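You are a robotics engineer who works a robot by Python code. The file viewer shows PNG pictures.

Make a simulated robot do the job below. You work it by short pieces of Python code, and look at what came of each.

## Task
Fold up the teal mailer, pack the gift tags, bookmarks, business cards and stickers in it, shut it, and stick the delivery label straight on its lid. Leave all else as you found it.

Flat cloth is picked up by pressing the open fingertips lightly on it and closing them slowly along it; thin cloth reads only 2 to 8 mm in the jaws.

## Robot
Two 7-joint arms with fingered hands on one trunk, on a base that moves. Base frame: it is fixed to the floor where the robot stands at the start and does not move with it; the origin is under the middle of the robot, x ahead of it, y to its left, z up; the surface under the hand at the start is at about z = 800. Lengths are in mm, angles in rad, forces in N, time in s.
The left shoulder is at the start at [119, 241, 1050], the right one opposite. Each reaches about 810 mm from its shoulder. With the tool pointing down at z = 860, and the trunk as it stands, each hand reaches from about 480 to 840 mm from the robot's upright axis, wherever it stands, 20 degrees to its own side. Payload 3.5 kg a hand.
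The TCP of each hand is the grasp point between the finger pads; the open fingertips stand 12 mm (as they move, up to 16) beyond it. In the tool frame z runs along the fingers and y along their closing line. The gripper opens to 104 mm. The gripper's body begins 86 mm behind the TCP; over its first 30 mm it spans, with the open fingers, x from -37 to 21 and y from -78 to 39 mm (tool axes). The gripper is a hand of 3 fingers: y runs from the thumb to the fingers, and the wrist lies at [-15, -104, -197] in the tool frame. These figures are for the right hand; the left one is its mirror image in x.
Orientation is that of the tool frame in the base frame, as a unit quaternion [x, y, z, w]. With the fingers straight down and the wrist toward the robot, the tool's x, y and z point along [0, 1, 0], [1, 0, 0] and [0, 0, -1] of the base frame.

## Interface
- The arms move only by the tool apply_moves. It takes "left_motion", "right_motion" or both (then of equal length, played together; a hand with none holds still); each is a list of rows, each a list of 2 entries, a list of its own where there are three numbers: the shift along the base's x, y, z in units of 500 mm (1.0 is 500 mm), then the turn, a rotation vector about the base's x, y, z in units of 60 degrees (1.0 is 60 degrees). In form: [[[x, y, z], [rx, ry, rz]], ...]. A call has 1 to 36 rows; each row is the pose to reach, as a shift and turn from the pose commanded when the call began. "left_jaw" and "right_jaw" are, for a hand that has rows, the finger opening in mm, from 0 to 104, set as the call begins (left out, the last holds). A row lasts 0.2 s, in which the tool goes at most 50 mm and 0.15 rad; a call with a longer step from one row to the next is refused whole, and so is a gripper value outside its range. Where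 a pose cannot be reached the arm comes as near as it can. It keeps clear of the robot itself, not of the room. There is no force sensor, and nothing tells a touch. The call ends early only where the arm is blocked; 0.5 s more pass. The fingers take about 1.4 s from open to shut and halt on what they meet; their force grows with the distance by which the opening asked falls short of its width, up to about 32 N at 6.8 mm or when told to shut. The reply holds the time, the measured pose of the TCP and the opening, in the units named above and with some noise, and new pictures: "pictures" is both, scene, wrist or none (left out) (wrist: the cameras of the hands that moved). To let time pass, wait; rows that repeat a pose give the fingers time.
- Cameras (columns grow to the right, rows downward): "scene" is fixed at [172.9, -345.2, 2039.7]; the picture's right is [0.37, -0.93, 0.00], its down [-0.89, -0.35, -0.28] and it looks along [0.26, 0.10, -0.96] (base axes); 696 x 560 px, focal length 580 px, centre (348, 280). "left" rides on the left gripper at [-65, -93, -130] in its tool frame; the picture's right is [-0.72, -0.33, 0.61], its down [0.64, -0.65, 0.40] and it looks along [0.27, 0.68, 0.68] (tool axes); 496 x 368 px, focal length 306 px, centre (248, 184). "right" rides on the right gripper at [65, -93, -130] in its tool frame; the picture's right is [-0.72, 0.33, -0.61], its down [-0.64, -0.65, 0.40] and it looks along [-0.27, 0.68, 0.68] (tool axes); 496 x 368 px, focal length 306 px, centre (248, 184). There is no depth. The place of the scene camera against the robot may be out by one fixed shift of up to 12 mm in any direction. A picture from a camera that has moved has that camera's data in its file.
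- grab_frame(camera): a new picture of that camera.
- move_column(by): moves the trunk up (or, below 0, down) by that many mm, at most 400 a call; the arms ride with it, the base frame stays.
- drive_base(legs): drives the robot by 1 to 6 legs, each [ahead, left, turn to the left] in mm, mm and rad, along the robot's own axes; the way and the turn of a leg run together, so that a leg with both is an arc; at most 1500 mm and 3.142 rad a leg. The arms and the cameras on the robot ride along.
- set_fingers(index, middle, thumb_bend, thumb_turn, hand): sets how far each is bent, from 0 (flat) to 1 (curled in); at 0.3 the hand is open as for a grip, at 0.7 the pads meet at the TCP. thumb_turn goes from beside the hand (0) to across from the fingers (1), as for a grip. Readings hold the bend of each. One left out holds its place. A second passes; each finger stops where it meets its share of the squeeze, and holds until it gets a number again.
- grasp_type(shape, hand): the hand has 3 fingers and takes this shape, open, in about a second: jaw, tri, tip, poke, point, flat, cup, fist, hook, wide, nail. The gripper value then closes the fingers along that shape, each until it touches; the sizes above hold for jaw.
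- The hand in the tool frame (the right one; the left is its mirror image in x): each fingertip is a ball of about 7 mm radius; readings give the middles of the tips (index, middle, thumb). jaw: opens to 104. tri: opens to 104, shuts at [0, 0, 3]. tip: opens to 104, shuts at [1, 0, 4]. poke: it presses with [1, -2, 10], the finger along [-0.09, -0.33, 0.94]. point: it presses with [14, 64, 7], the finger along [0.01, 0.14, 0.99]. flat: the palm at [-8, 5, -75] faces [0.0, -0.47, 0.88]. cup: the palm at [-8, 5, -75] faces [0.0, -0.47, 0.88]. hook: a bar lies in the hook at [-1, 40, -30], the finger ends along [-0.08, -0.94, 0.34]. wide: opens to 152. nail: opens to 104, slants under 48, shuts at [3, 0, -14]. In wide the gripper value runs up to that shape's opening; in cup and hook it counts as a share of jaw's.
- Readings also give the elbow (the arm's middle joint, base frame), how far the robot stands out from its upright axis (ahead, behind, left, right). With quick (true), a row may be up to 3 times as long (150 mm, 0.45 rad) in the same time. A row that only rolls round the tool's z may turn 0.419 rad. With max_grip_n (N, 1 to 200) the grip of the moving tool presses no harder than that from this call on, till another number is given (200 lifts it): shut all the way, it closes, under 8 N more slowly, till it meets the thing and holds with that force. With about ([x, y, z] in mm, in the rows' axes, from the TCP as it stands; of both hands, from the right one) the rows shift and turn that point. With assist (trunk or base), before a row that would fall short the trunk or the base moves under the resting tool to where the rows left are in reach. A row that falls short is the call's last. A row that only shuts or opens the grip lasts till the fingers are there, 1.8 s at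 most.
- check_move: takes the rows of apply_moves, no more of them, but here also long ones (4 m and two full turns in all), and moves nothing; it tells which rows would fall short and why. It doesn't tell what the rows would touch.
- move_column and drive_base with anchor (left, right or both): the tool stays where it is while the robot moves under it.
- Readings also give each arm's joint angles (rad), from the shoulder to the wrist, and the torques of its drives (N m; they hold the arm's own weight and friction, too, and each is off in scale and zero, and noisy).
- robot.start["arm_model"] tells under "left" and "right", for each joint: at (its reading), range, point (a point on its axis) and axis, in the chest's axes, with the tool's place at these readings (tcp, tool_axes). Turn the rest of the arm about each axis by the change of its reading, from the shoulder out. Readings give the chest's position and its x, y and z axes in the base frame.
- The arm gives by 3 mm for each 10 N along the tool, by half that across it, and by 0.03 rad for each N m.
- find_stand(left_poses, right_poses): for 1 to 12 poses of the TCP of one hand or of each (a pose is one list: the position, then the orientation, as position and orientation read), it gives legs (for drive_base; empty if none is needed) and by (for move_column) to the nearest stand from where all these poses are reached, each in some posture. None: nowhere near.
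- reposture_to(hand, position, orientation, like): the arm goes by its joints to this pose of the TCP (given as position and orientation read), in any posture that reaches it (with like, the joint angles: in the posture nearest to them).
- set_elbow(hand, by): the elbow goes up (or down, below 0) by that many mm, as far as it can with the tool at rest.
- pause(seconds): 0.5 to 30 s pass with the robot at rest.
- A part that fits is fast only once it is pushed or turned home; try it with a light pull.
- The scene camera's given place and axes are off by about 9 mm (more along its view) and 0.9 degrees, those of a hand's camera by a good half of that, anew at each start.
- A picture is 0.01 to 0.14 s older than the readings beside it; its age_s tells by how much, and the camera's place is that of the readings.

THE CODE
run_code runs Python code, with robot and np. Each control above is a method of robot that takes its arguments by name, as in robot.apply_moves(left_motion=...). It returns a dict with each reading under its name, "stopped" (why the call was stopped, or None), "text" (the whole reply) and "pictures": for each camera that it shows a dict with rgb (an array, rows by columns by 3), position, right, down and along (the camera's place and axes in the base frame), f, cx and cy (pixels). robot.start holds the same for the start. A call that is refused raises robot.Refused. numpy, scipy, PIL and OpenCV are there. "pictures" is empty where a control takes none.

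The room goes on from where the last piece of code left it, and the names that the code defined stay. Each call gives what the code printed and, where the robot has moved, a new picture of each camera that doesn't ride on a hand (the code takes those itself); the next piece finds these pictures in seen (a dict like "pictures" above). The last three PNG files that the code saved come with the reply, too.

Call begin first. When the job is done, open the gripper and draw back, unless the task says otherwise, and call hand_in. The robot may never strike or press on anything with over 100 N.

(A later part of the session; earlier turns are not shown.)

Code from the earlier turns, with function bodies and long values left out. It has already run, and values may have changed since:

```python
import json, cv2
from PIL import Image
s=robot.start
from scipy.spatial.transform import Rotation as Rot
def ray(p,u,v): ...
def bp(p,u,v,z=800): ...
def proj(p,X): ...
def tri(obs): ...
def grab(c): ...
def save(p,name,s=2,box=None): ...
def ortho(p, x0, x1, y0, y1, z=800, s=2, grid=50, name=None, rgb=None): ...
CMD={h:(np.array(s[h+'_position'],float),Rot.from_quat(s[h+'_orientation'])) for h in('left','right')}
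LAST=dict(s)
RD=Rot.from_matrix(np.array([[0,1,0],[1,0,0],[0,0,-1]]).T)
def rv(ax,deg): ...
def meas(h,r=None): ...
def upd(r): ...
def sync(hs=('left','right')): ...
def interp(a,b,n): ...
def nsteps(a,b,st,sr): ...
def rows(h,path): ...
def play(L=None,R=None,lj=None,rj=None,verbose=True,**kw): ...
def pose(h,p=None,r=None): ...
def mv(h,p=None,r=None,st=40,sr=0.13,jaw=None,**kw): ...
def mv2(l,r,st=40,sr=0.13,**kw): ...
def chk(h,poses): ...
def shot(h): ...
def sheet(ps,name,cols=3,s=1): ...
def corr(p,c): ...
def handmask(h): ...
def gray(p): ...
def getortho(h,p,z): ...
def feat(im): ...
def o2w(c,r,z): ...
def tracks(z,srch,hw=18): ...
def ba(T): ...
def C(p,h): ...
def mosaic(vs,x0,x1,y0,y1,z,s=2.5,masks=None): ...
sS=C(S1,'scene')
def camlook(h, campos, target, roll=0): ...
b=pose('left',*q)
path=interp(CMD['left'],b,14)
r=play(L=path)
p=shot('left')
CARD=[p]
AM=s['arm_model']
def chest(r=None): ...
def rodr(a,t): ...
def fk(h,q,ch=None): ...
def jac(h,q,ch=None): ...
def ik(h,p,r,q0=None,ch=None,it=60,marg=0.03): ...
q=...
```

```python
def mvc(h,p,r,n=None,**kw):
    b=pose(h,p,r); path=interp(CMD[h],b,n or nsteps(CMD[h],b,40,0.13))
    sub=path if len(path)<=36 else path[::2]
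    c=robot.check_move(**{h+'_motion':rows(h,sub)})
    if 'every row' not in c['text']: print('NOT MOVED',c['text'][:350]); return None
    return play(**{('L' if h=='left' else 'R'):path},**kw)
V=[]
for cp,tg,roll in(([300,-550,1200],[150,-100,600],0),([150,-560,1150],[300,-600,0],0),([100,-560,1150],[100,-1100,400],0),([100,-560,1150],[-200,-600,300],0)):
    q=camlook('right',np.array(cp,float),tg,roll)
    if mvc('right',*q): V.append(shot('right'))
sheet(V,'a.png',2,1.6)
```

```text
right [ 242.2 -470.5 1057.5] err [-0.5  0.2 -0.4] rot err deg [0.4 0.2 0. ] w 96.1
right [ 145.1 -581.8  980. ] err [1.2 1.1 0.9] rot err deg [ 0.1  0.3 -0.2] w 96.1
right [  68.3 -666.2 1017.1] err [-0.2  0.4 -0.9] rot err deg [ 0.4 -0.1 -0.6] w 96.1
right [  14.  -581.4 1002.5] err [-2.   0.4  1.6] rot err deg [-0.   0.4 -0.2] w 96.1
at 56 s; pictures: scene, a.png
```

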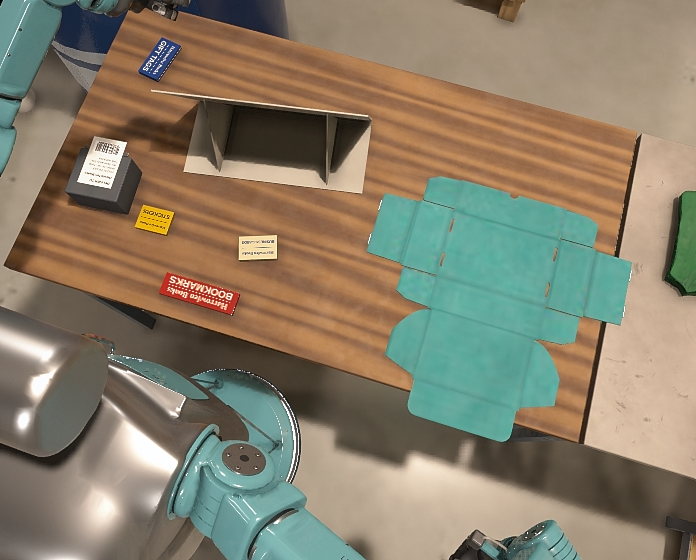

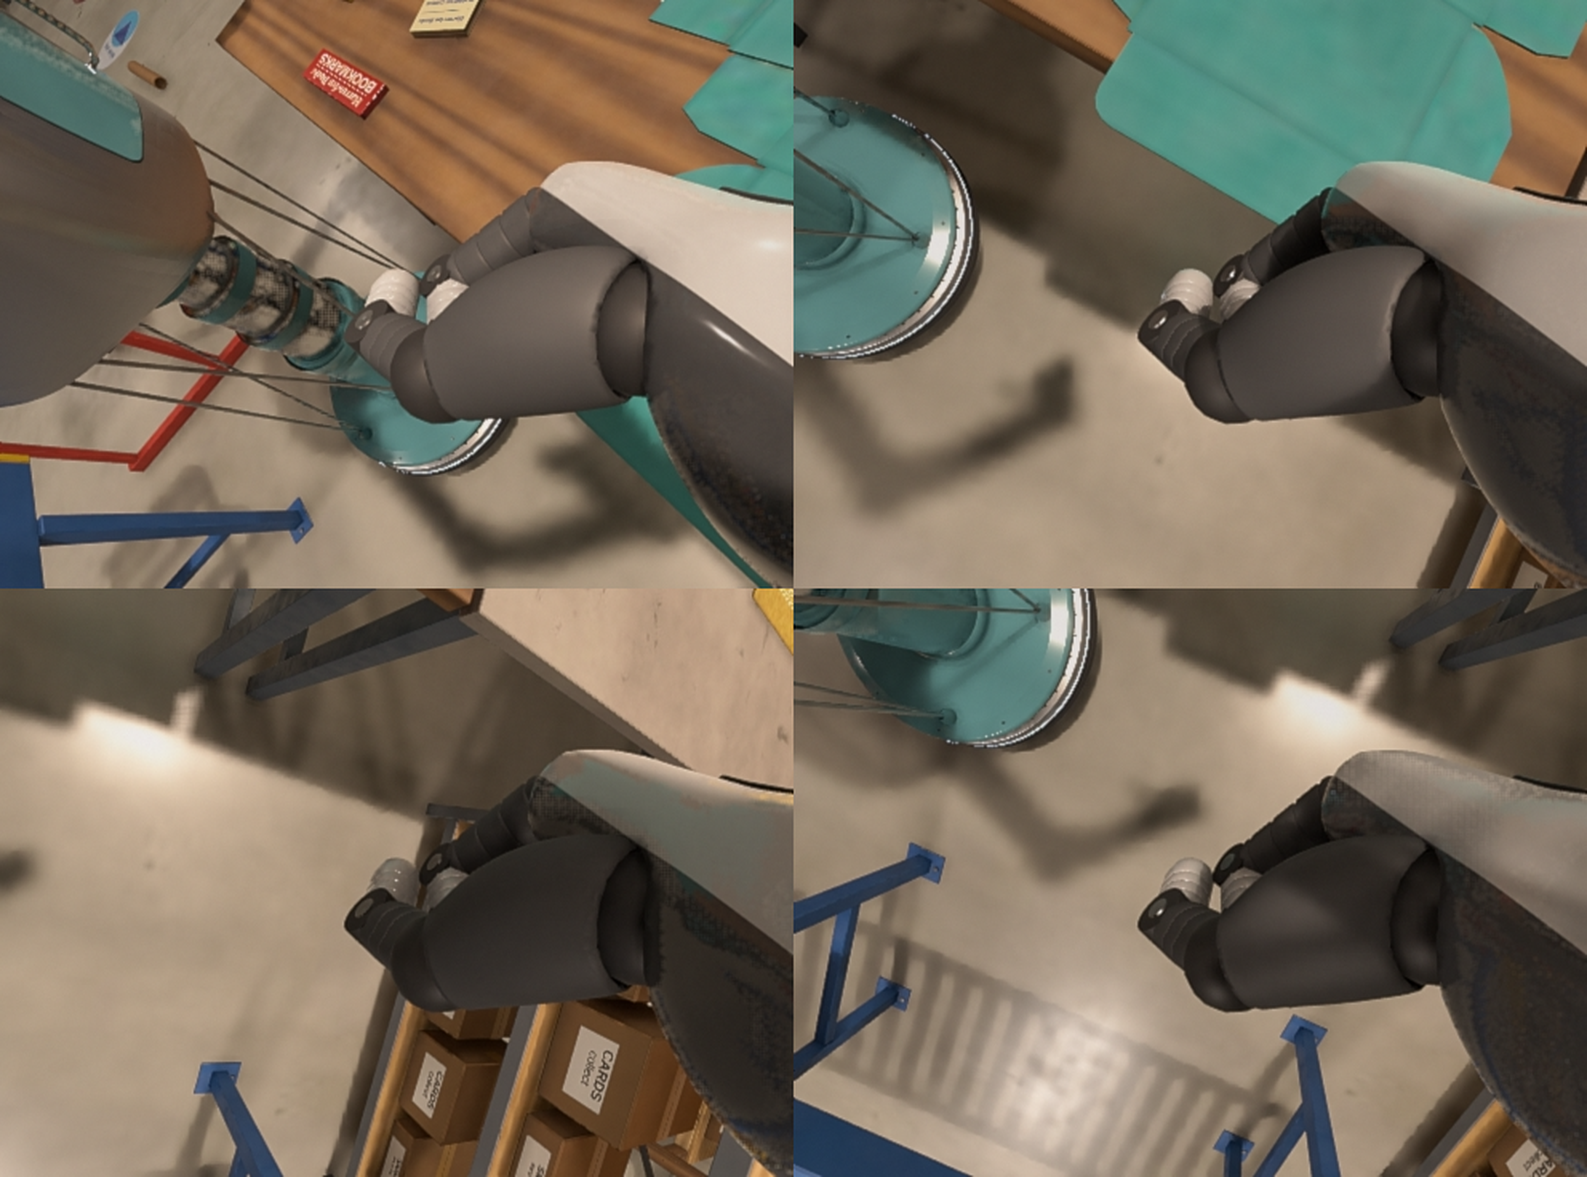

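```python
def fl(i,u,v,z=0): return bp(C(V[i],'right'),u/1.6-(496 if i%2 else 0),v/1.6-(368 if i>1 else 0),z)
print('table leg',fl(2,200,672),fl(3,1395,642),'next leg',fl(2,255,692),fl(3,1445,663))
print('conveyor feet',fl(3,925,865),fl(3,1303,1030),fl(3,893,995),fl(0,298,520),fl(2,217,1078))
print('shelf',fl(2,425,820),fl(2,350,1170), 'red',fl(0,137,465),fl(0,243,345))
S2=shot('scene'); sS2=C(S2,'scene')
print('left leg',bp(sS2,153,328,0))
print('table',[bp(sS2,*uv,799.5) for uv in((4,266),(583,441),(637,132),(135,0))])
# blank features from the mosaic
def m2w(c,r): return np.array([860-r/2.4,-180-c/2.4])
P={k:m2w(*v) for k,v in dict(bFL=(461,327),bFR=(1046,263),bBL=(503,712),bBR=(1092,649),fTL=(443,143),fTR=(1029,79),kTL=(523,895),kTR=(1110,832),
 s1a=(476,375),s1b=(484,454),s2a=(498,578),s2b=(506,656),s3a=(1046,315),s3b=(1053,393),s4a=(1070,519),s4b=(1077,597),
 Lo1=(268,343),Lo2=(308,732),Ls1=(256,355),Li1=(76,381),Li2=(109,735),Ro1=(1242,243),Ro2=(1284,630),Ri1=(1444,238),Ri2=(1476,592),
 eFLa=(268,203),eFLb=(281,330),eFLc=(325,165),eFRa=(1214,102),eFRb=(1226,232),eBLa=(325,742),eBLb=(335,868),eBLc=(402,892),eBRa=(1275,645),eBRb=(1285,770),
 lidL0=(540,900),lidL1=(579,1268),lidR0=(1090,840),wLa=(395,1077),wLb=(408,1211),wLc=(577,1253),wRa=(1271,985),tk=(594,1270),tab1=(73,424),tab2=(80,490),tab3=(96,628),tab4=(101,692)).items()}
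cen=np.mean([P[k] for k in('bFL','bFR','bBL','bBR')],0); ey=P['bFL']+P['bBL']-P['bFR']-P['bBR'];ey/=np.linalg.norm(ey);ex=np.array([ey[1],-ey[0]])
print(cen,np.degrees(np.arctan2(ex[1],ex[0])))
for k,v in P.items(): print(k,np.array([(v-cen)@ex,(v-cen)@ey]),end='; ')
ortho(sS2,230,880,-830,-180,801,s=2.2,name='a.png')
```

```text
table leg [ 369.8 -724.     0. ] [ 365.3 -727.1    0. ] next leg [ 389.4 -840.7    0. ] [ 380.2 -836.9    0. ]
conveyor feet [-634.7    5.6    0. ] [ -508.5 -1080.9     0. ] [-1072.9   -39.1     0. ] [-633.6    8.9    0. ] [ -515.9 -1082.7     0. ]
shelf [  303.5 -1406.4     0. ] [ -793.6 -1614.1     0. ] red [-1251.2   640.5     0. ] [-585.   685.7    0. ]
left leg [249.4 446.3   0. ]
table [array([206.7, 505.1, 799.5]), array([ 349.8, -791.7,  799.5]), array([1083.6, -704.1,  799.5]), array([950.3, 581.5, 799.5])]
[ 656.8 -503.1] 6.17408642571436
bFL [ 80.7 123.1]; bFR [  81.  -122.1]; bBL [-80.7 122.9]; bBR [ -81.  -123.9]; fTL [157.7 122.3]; fTR [ 158.  -123.3]; kTL [-157.4  122.8]; kTR [-157.6 -123.1]; s1a [ 60.1 119. ]; s1b [ 27.  119.2]; s2a [-25. 119.]; s2b [-57.6 119.2]; s3a [  59.4 -119.8]; s3b [  26.8 -119.2]; s4a [ -26.1 -120.6]; s4b [ -58.8 -120. ]; Lo1 [ 82.7 203.7]; Lo2 [-80.2 204.6]; Ls1 [ 78.3 209.3]; Li1 [ 75.6 285. ]; Li2 [-72.6 287.2]; Ro1 [  80.5 -204.2]; Ro2 [ -81.7 -204.3]; Ri1 [  73.5 -288.1]; Ri2 [ -74.6 -285.5]; eFLa [140.7 197.5]; eFLb [ 87.5 197.8]; eFLc [153.9 172.2]; eFRa [ 140.1 -198.9]; eFRb [  85.8 -198.1]; eBLa [-85.1 198. ]; eBLb [-137.8  199.5]; eBLc [-150.7  172.8]; eBRa [ -87.5 -199.9]; eBRb [-139.8 -198.4]; lidL0 [-160.2  116. ]; lidL1 [-314.4  116.4]; lidR0 [-160.  -114.5]; wLa [-227.  184.]; wLb [-283.1  184.6]; wLc [-308.1  116.5]; wRa [-228.2 -183. ]; tk [-315.9  110.2]; tab1 [ 57.9 288.2]; tab2 [ 30.2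 288.2]; tab3 [-27.6 287.8]; tab4 [-54.4 288.6];
at 56 s; pictures: a.png
```

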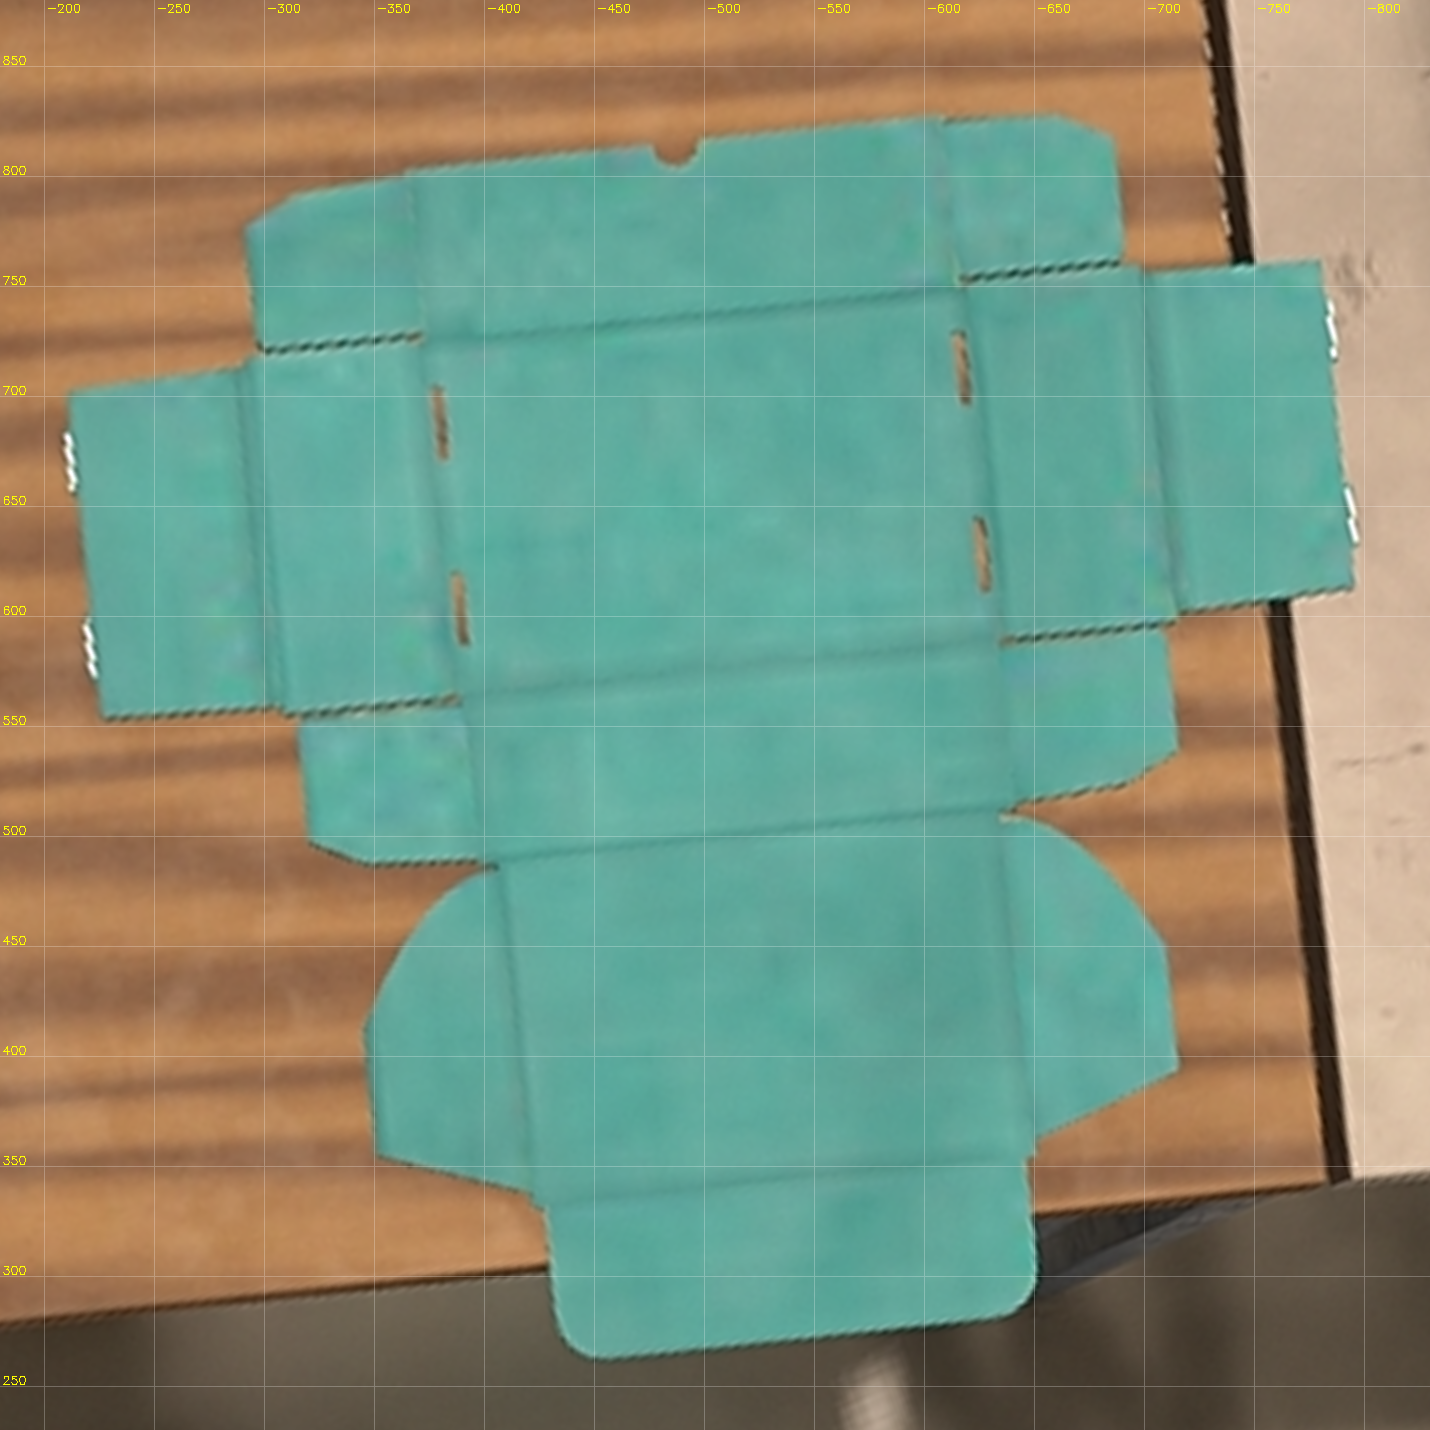

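```python
V2=[]
q=camlook('right',np.array([180,-620,1050.]),[230,0,760],30)
if mvc('right',*q): V2.append(shot('right'))
def planeview(p,o,eu,ev,u0,u1,v0,v1,s=1,grid=0,name=None):
    W=int((u1-u0)*s);H=int((v1-v0)*s)
    uu,vv=np.meshgrid(u0+(np.arange(W)+.5)/s,v1-(np.arange(H)+.5)/s)
    X=np.array(o)+uu[...,None]*np.array(eu)+vv[...,None]*np.array(ev)
    uv=proj(p,X).astype(np.float32)
    im=cv2.remap(p['rgb'],uv[...,0]-.5,uv[...,1]-.5,cv2.INTER_CUBIC)
    if grid:
        ov=im.copy()
        for u in np.arange(np.ceil(u0/grid)*grid,u1,grid):
            c=int((u-u0)*s);cv2.line(ov,(c,0),(c,H),(255,255,255),1);cv2.putText(im,str(int(u)),(c+2,12),0,0.4,(255,255,0),1)
        for v in np.arange(np.ceil(v0/grid)*grid,v1,grid):
            r=int((v1-v)*s);cv2.line(ov,(0,r),(W,r),(255,255,255),1);cv2.putText(im,str(int(v)),(2,r-2),0,0.4,(255,255,0),1)
        im=cv2.addWeighted(im,0.75,ov,0.25,0)
    if name: Image.fromarray(im).save(name)
    return im
planeview(C(V2[0],'right'),[0,0,0],[1,0,0],[0,0,1],-300,500,300,1300,1,50,'a.png'); save(V2[0],'b.png',2)
```

```text
right [ 165.2 -471.7  960. ] err [-0.5  1.6 -0.2] rot err deg [ 0.1  0.  -0.1] w 96.1
at 58 s; pictures: scene, a.png, b.png
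```

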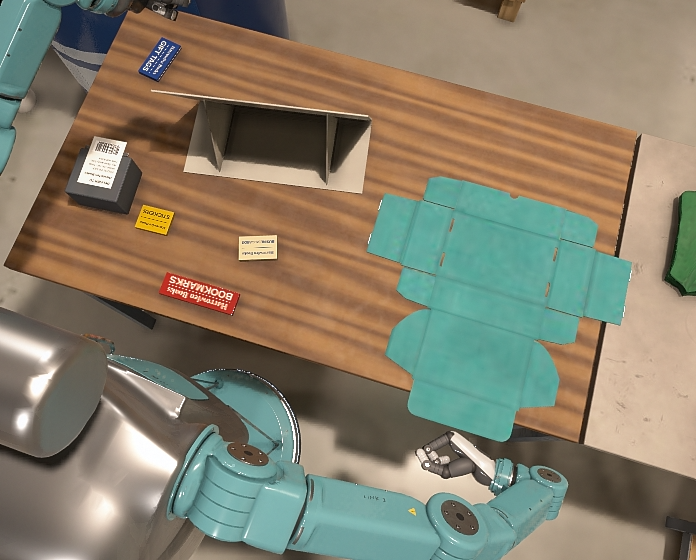

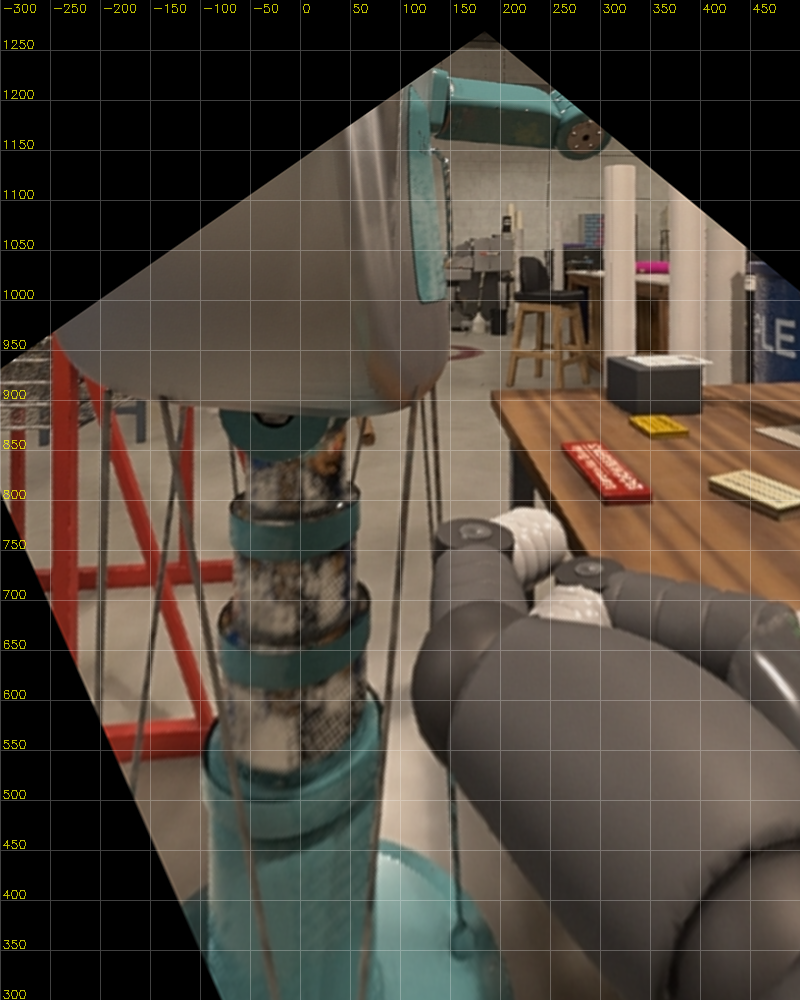

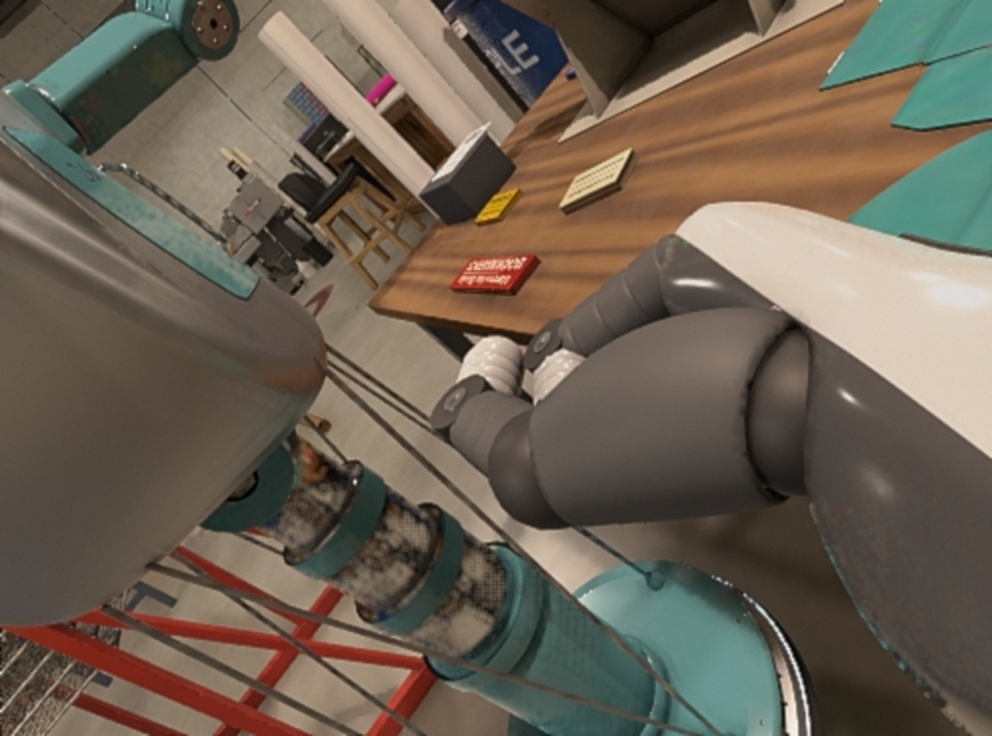

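```python
mvc('right',[180,-520,1150],rv('z',20)*RD)
mvc('right',[380,-400,1200],RD)
r=upd(robot.drive_base(legs=[[85,0,0]])); sync(); print(r['stopped'],r['robot x, y, heading'],meas('left')[0])
for cp in([740,200,1330],[730,250,1300],[730,120,1330],[720,50,1330]):
  for tg in ([760,200,920],[800,50,920]):
   for roll in(-60,-80,-100,-120):
    q=camlook('left',np.array(cp,float),tg,roll)
    c=robot.check_move(left_motion=rows('left',interp(CMD['left'],q,8))); 
    if 'every' in c['text']: print(cp,tg,roll,q[0])
```

```text
NOT MOVED right hand would fall short: row 2 (row 2: joint 5 at its end (1 is at the shoulder); short by 5.0 mm and 0.035 rad; another posture of the arm reaches the last pose; with assist the robot looks for a place from which the rows are in reach)
right fingertips at the last pose, as now bent (base frame): [[173.0, -515.0, 1207.0], [177.0, -531.0, 1206.0
right [ 199.4 -461.7  993.4] err [-180.6  -61.7 -206.6] rot err deg [65.7 29.2 23.9] w 96.1
None [86.3, 0.7, 0.0] [ 760.1  145.3 1238. ]
[740, 200, 1330] [760, 200, 920] -60 [ 719.4  184.2 1159.4]
[740, 200, 1330] [760, 200, 920] -80 [ 726.6  175.3 1159.8]
[740, 200, 1330] [760, 200, 920] -100 [ 736.3  169.3 1160.2]
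[740, 200, 1330] [760, 200, 920] -120 [ 747.5  167.1 1160.8]
[740, 200, 1330] [800, 50, 920] -60 [ 732.1  131.2 1172. ]
[740, 200, 1330] [800, 50, 920] -80 [ 737.5  122.  1176.1]
[740, 200, 1330] [800, 50, 920] -100 [ 746.   115.2 1179.8]
[740, 200, 1330] [800, 50, 920] -120 [ 756.5  111.8 1182.6]
[730, 250, 1300] [760, 200, 920] -60 [ 713.5  213.8 1132.1]
[730, 250, 1300] [760, 200, 920] -80 [ 720.1  204.6 1133.8]
[730, 250, 1300] [760, 200, 920] -100 [ 729.4  198.2 1135.4]
[730, 250, 1300] [760, 200, 920] -120 [ 740.5  195.4 1136.6]
[730, 250, 1300] [800, 50, 920] -60 [ 725.7  162.7 1151.2]
[730, 250, 1300] [800, 50, 920] -80 [ 730.3  153.8 1156.7]
[730, 250, 1300] [800, 50, 920] -100 [ 738.1  147.2 1161.7]
[730, 250, 1300] [800, 50, 920] -120 [ 748.3  143.5 1165.5]
[730, 120, 1330] [760, 200, 920] -60 [ 714.7  135.  1158.8]
[730, 120, 1330] [760, 200, 920] -80 [ 722.5  126.7 1157.7]
[730, 120, 1330] [760, 200, 920] -100 [ 732.7  121.6 1157.5]
[730, 120, 1330] [760, 200, 920] -120 [ 744.   120.1 1158. ]
[730, 120, 1330] [800, 50, 920] -60 [ 728.3   78.3 1162.6]
[730, 120, 1330] [800, 50, 920] -80 [ 734.4   69.1 1165.2]
[730, 120, 1330] [800, 50, 920] -100 [ 743.4   62.6 1167.8]
[730, 120, 1330] [800, 50, 920] -120 [ 754.2   59.6 1170.2]
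[720, 50, 1330] [760, 200, 920] -60 [ 709.3   90.1 1162.5]
[720, 50, 1330] [760, 200, 920] -80 [ 717.7   82.6 1160.6]
[720, 50, 1330] [760, 200, 920] -100 [ 728.1   78.1 1159.9]
[720, 50, 1330] [760, 200, 920] -120 [ 739.5   77.2 1160.7]
[720, 50, 1330] [800, 50, 920] -60 [ 723.8   34.8 1158.2]
[720, 50, 1330] [800, 50, 920] -80 [ 730.6   25.7 1159.5]
[720, 50, 1330] [800, 50, 920] -100 [ 740.1   19.6 1161.3]
[720, 50, 1330] [800, 50, 920] -120 [ 751.    17.1 1163.5]
at 61 s; pictures: scene
```

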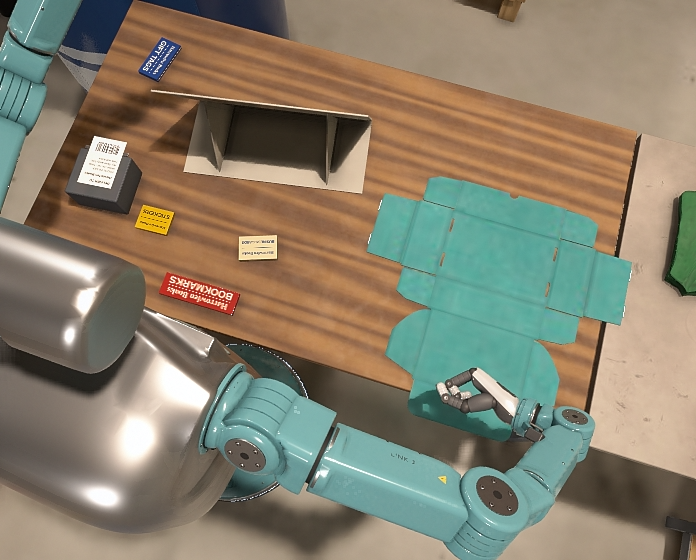

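```python
class Short(Exception): pass
def play(L=None,R=None,lj=None,rj=None,verbose=True,**kw):
    n=max(len(L or []),len(R or []))
    P={'left':L,'right':R}
    for h in P:
        if P[h]: P[h]=list(P[h])+[P[h][-1]]*(n-len(P[h]))
    i=0
    while i<n:
        m=min(36,n-i)
        for h in P:
            if P[h]:
                while m>1 and max((q[1]*CMD[h][1].inv()).magnitude() for q in P[h][i:i+m])>2.6: m-=1
        a=dict(kw)
        for h,j in(('left',lj),('right',rj)):
            if P[h]:
                a[h+'_motion']=rows(h,P[h][i:i+m])
                if j is not None and i==0: a[h+'_jaw']=float(j)
        r=upd(robot.apply_moves(**a))
        for h in P:
            if P[h]: CMD[h]=P[h][i+m-1]
        extra=[l for l in r['text'].split('\n') if not any(l.startswith(k) for k in('clock','left_','right_','trunk travel','robot x','stands out','chest','left joints allow','right joints allow'))]
        if extra: print('NOTE:',extra)
        if r['stopped'] or any('short' in l for l in extra):
            print('STOPPED:',r['stopped']); 
            for h in P:
                if P[h]: print(h,meas(h)[0],'target',CMD[h][0],LAST[h+'_joint angles'])
            sync([h for h in P if P[h]]); raise Short()
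        i+=m
    if verbose:
        for h in P:
            if P[h]:
                p,q=meas(h); print(h,p,'err',p-CMD[h][0],'roterr',np.degrees((q*CMD[h][1].inv()).as_rotvec()),'w',r[h+'_grip_width'])
    return r
def repost(h,p,r,like=None):
    a=dict(hand=h,position=list(map(float,p)),orientation=list(map(float,r.as_quat())))
    if like is not None: a['like']=list(map(float,like))
    x=upd(robot.reposture_to(**a)); CMD[h]=(np.array(p,float),r)
    print(h,x['stopped'],meas(h)[0],x[h+'_joint angles'])
    if x['stopped'] or np.linalg.norm(meas(h)[0]-p)>8: sync([h]); raise Short()
QR0=s['right_joint angles'];QL0=s['left_joint angles']
repost('right',[420,-450,1200],RD,like=[1.75,1.18,-0.8,2.06,1.5,-1.88,0.78])
for cp,tg,roll in(([740,220,1330],[770,240,920],-100),([735,120,1330],[790,170,920],-100),([740,30,1330],[820,70,920],-100)):
    q=camlook('left',np.array(cp,float),tg,roll)
    if mvc('left',*q): robot.pause(seconds=0.5);CARD.append(shot('left'))
sheet(CARD[1:],'a.png',2,1.6)
```

```text
right None [ 419.9 -450.3 1200.6] [1.323, 1.944, -0.855, 2.203, 1.696, -1.21, 0.358]
left [ 741.9  196.  1158.8] err [ 0.9 -1.4 -0.1] roterr [-0.1  0.  -0.2] w 95.7
left [ 747.6  109.  1156.4] err [ 0.8 -0.6 -1.8] roterr [0.1 0.  0.3] w 95.7
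left [ 763.2   14.8 1159. ] err [ 1.9 -0.7 -0.4] roterr [-0.1  0.2 -0.1] w 95.7
at 71 s; pictures: scene, a.png
```

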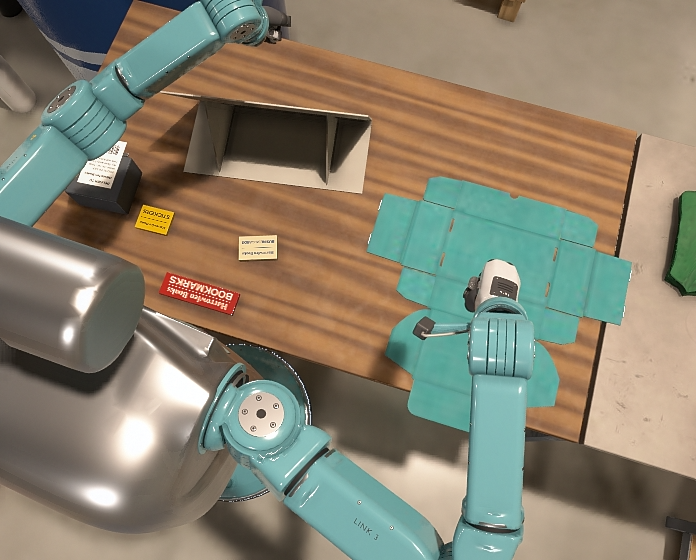

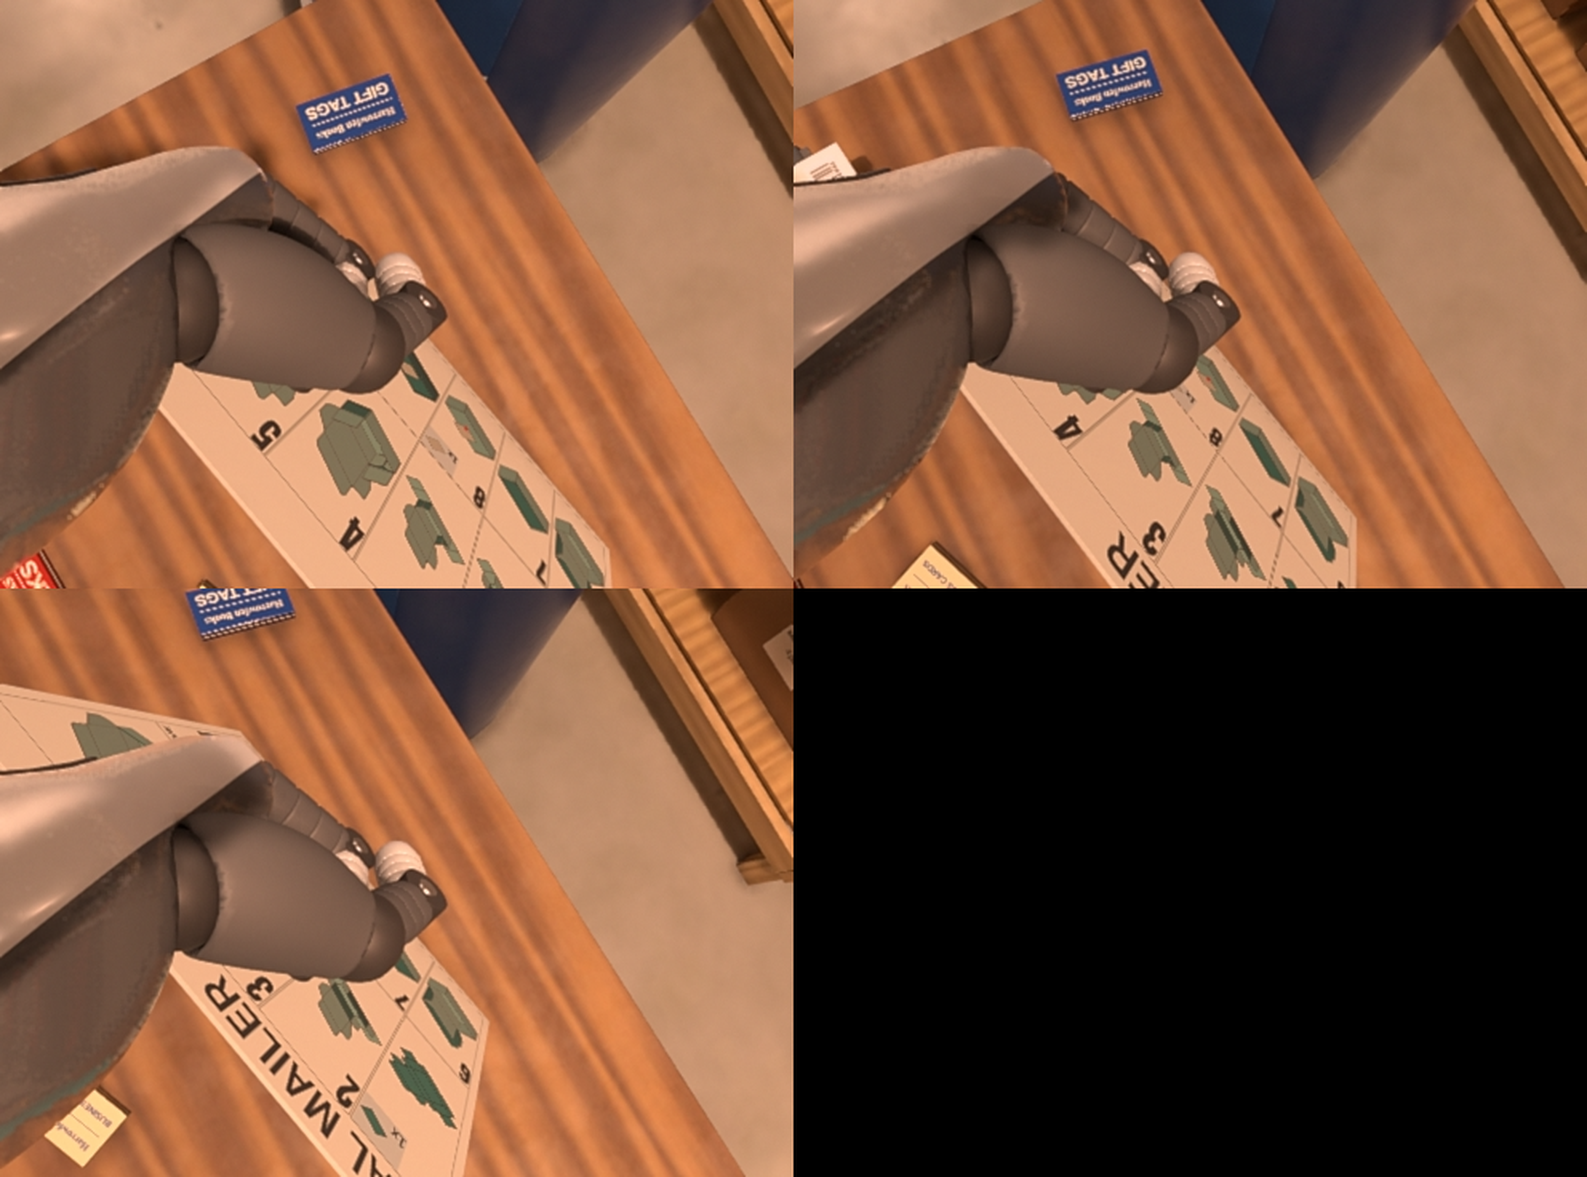

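```python
for cp,tg,roll in(([780,-20,1300],[880,10,920],-100),([790,100,1300],[830,190,920],-100),([770,230,1290],[800,340,920],-100),([770,280,1290],[780,420,920],-100)):
    q=camlook('left',np.array(cp,float),tg,roll)
    if q[0][2]<1120: print('low',q[0]); continue
    if mvc('left',*q): robot.pause(seconds=0.5);CARD.append(shot('left'))
cTR=tri([(sS,738/2,232/2),(C(CARD[0],'left'),1189/3,974/3)]);print(cTR)
cBR=bp(C(CARD[0],'left'),968/3,655/3,802);print(cBR,bp(C(CARD[3],'left'),489/1.6,1022/1.6-368,802),bp(C(CARD[3],'left'),240/1.6,730/1.6-368,802))
sheet(CARD[4:],'a.png',2,1.6)
```

```text
NOT MOVED left hand would fall short: row 2 (row 2: the arm is stretched; short by 21.0 mm and 0.017 rad; no clear posture reaches the last pose from here; it does with the base 100.0 mm ahead and 0.0 to the left; it does with the tool turned by [-0.367, -0.384, 0.035] rad about the base axes; with assist the robot looks for a place from which the rows are i
left [ 799.8  107.9 1127. ] err [ 1.5 -0.3 -0.8] roterr [ 0.  -0.1  0.1] w 95.7
low [ 775.   247.8 1118.4]
left [ 767.3  306.9 1118.2] err [ 0.2 -3.1 -1.9] roterr [-0.1 -0.2  0. ] w 95.7
(array([ 722.8, -153.6, 1060.9]), [0.6, 0.6])
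[ 870.7 -115.4  802. ] [ 864.3 -109.5  802. ] [753.5 299.7 802. ]
at 74 s; pictures: scene, a.png
```

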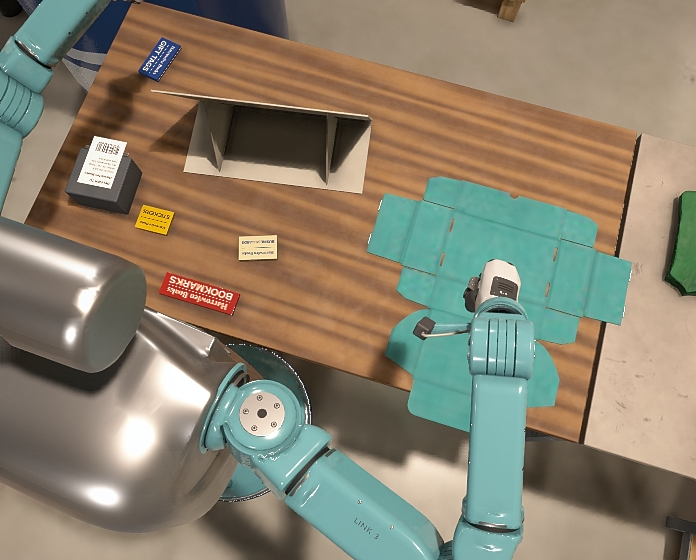

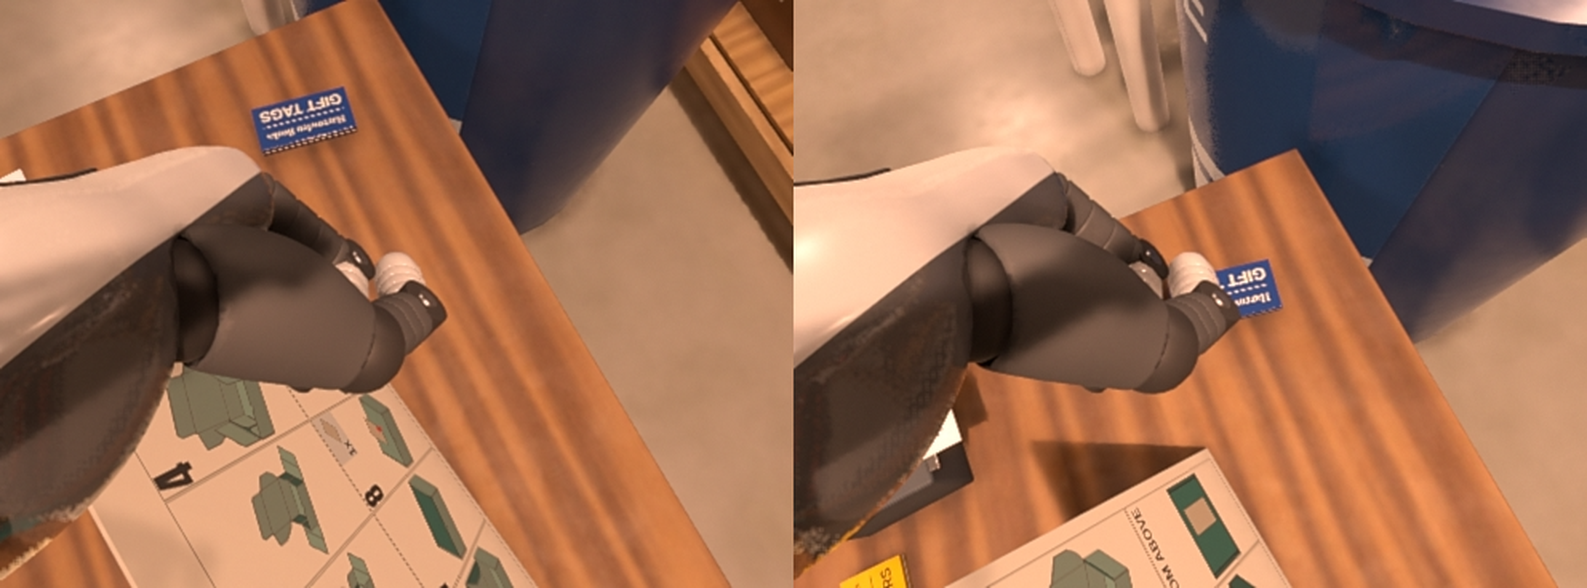

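```python
for cp,tg,roll in(([790,200,1290],[810,310,920],-100),([745,-20,1310],[860,10,920],-100)):
    q=camlook('left',np.array(cp,float),tg,roll)
    if mvc('left',*q): robot.pause(seconds=0.5);CARD.append(shot('left'))
o=np.array([865,-112,802.]);eu=np.array([753,296,802.])-o;Wc=np.linalg.norm(eu);eu/=Wc;ev=cTR[0]-o;ev-=eu*(ev@eu);Hc=np.linalg.norm(ev);ev/=Hc
ims=[planeview(C(p,'left'),o,eu,ev,-5,Wc+5,-5,Hc-30,2.0) for p in CARD[1:]]
sheet(ims[:4],'a.png',2,1); sheet(ims[4:],'b.png',2,1)
```

```text
left [ 789.7  216.9 1116.9] err [-0.9 -0.9 -1.5] roterr [ 0.   0.1 -0. ] w 95.7
left [ 783.8  -39.  1141.7] err [ 2.4 -1.1 -0.6] roterr [-0.2 -0.1 -0.2] w 95.7
at 79 s; pictures: scene, a.png, b.png
```

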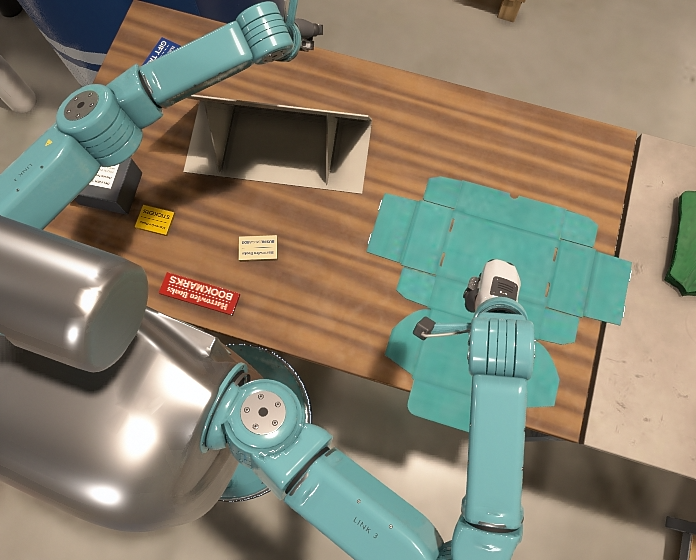

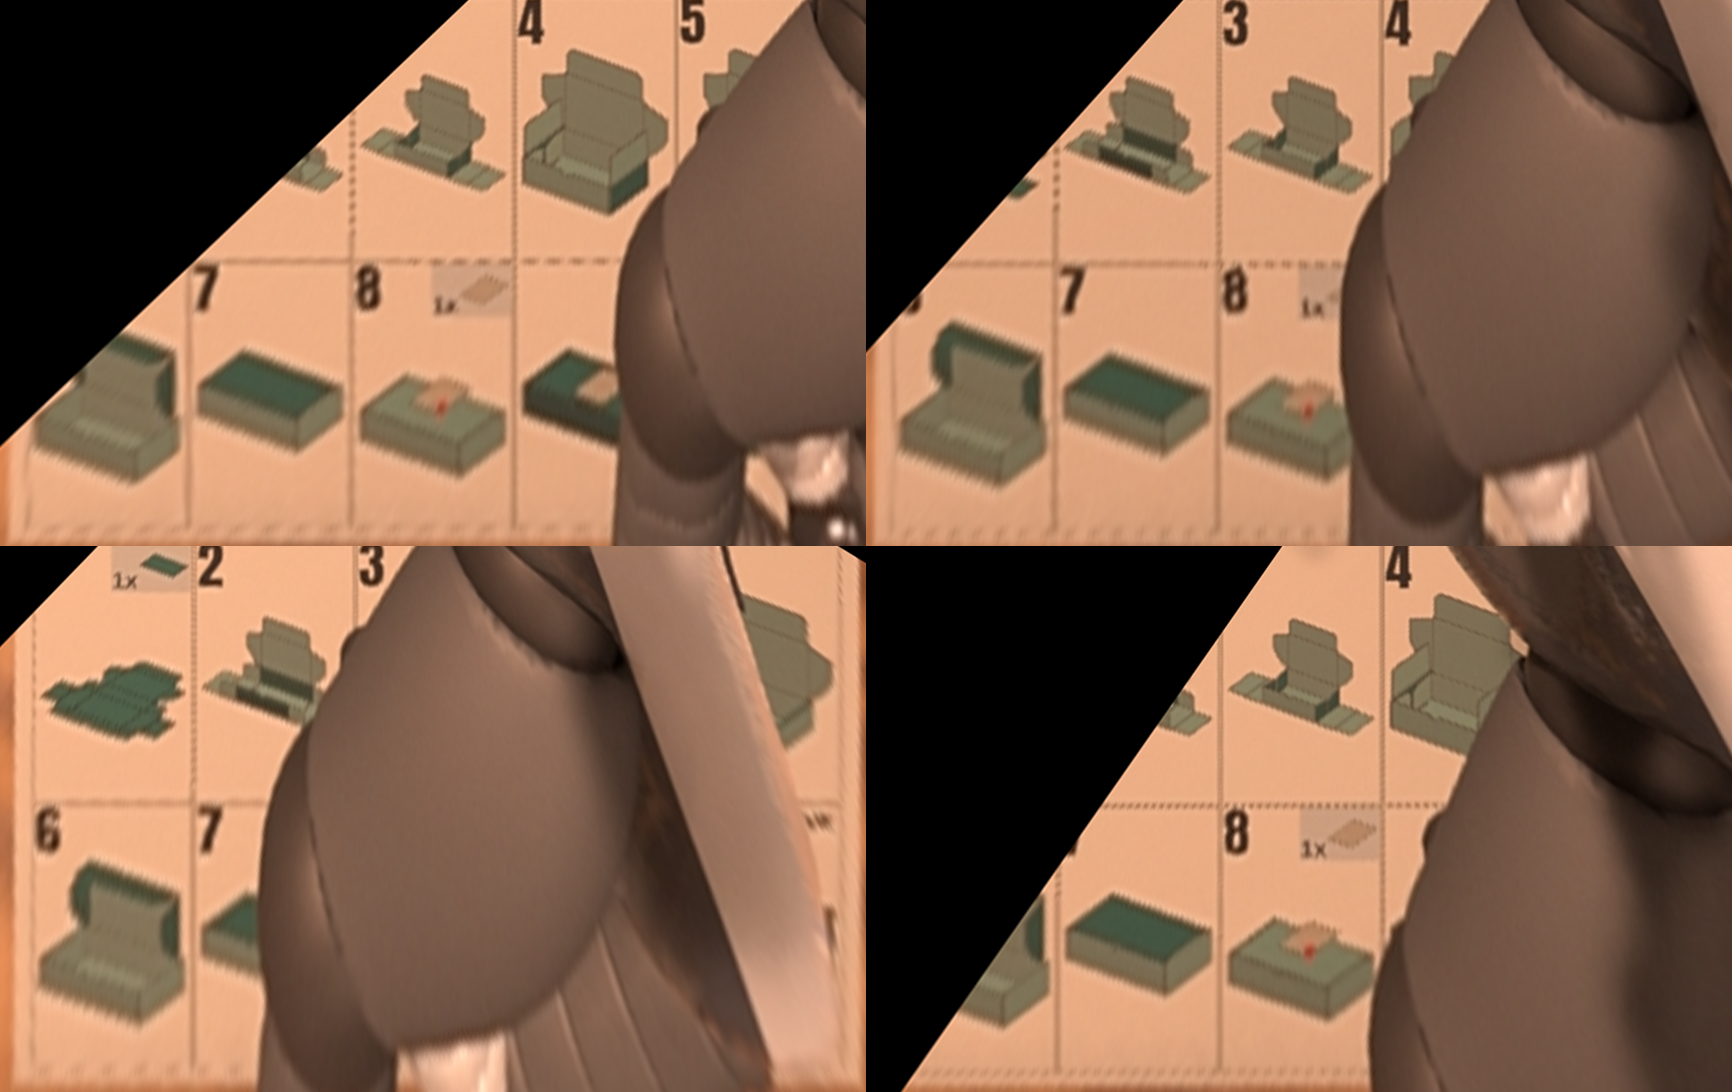

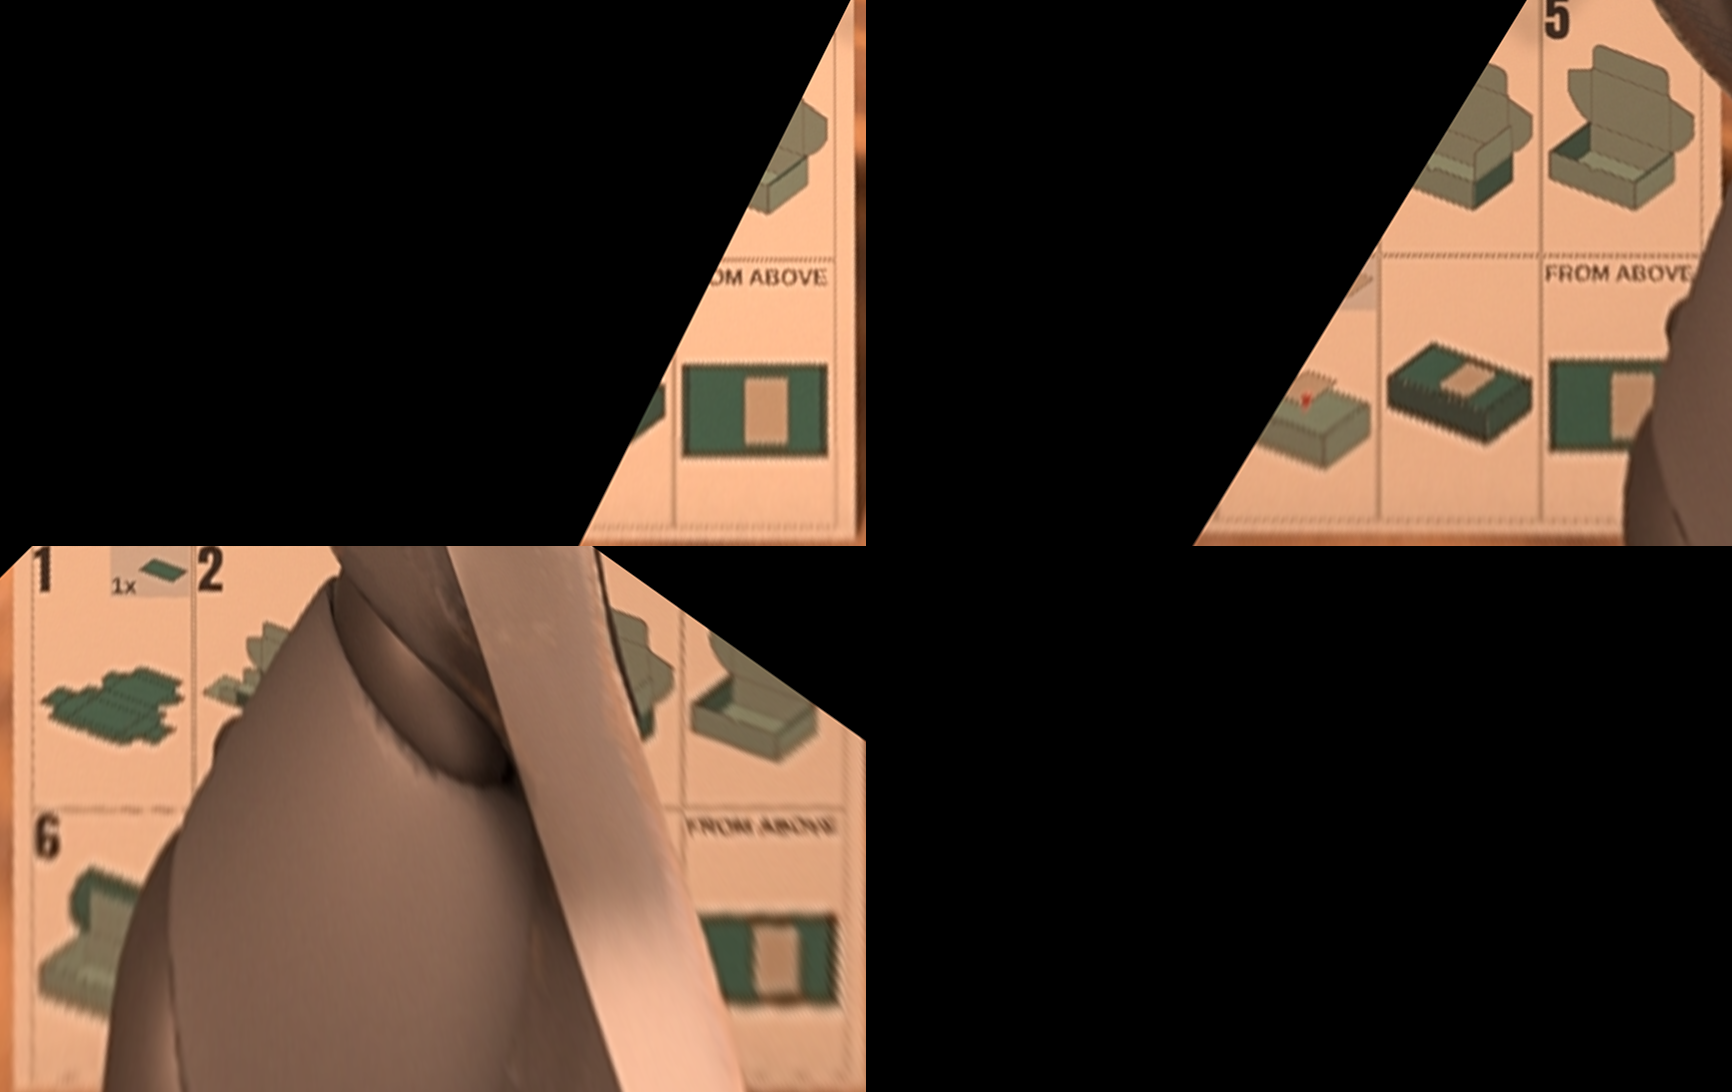

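```python
mv('left',[740,60,1230])
repost('left',[500,240,1230],RD,like=[1.75,1.0,-0.8,2.06,1.5,-1.88,0.9])
repost('right',[500,-260,1230],RD,like=[1.75,1.0,-0.8,2.06,1.5,-1.88,0.9])
def drive_to(x,y,th,**kw):
    x0,y0,t0=LAST['robot x, y, heading']; d=np.array([x-x0,y-y0]); c,s_=np.cos(t0),np.sin(t0)
    legs=[[float(c*d[0]+s_*d[1]),float(-s_*d[0]+c*d[1]),0.]]
    if abs(th-t0)>0.015: legs.append([0,0,float(th-t0)])
    r=upd(robot.drive_base(legs=legs,**kw)); sync(); print('drive',r['stopped'],r['robot x, y, heading'],r['stands out']); return r
drive_to(0,0,0)
TH=np.radians(6.17)
drive_to(20,-560,TH)
```

```text
left [ 740.5   61.2 1230.8] err [0.5 1.2 0.8] roterr [-0.1 -0.2 -0.2] w 95.7
left None [ 500.   240.3 1230.3] [1.7, 1.033, -1.002, 2.246, 1.36, -1.787, 1.108]
right None [ 500.5 -259.9 1230.4] [1.676, 1.091, -0.976, 2.234, 1.37, -1.756, 1.038]
drive None [-3.0, -2.1, -0.003] [459.0, 240.0, 558.0, 568.0]
drive None [19.1, -554.3, 0.093] [458.0, 240.0, 557.0, 570.0]
at 90 s; pictures: scene
```

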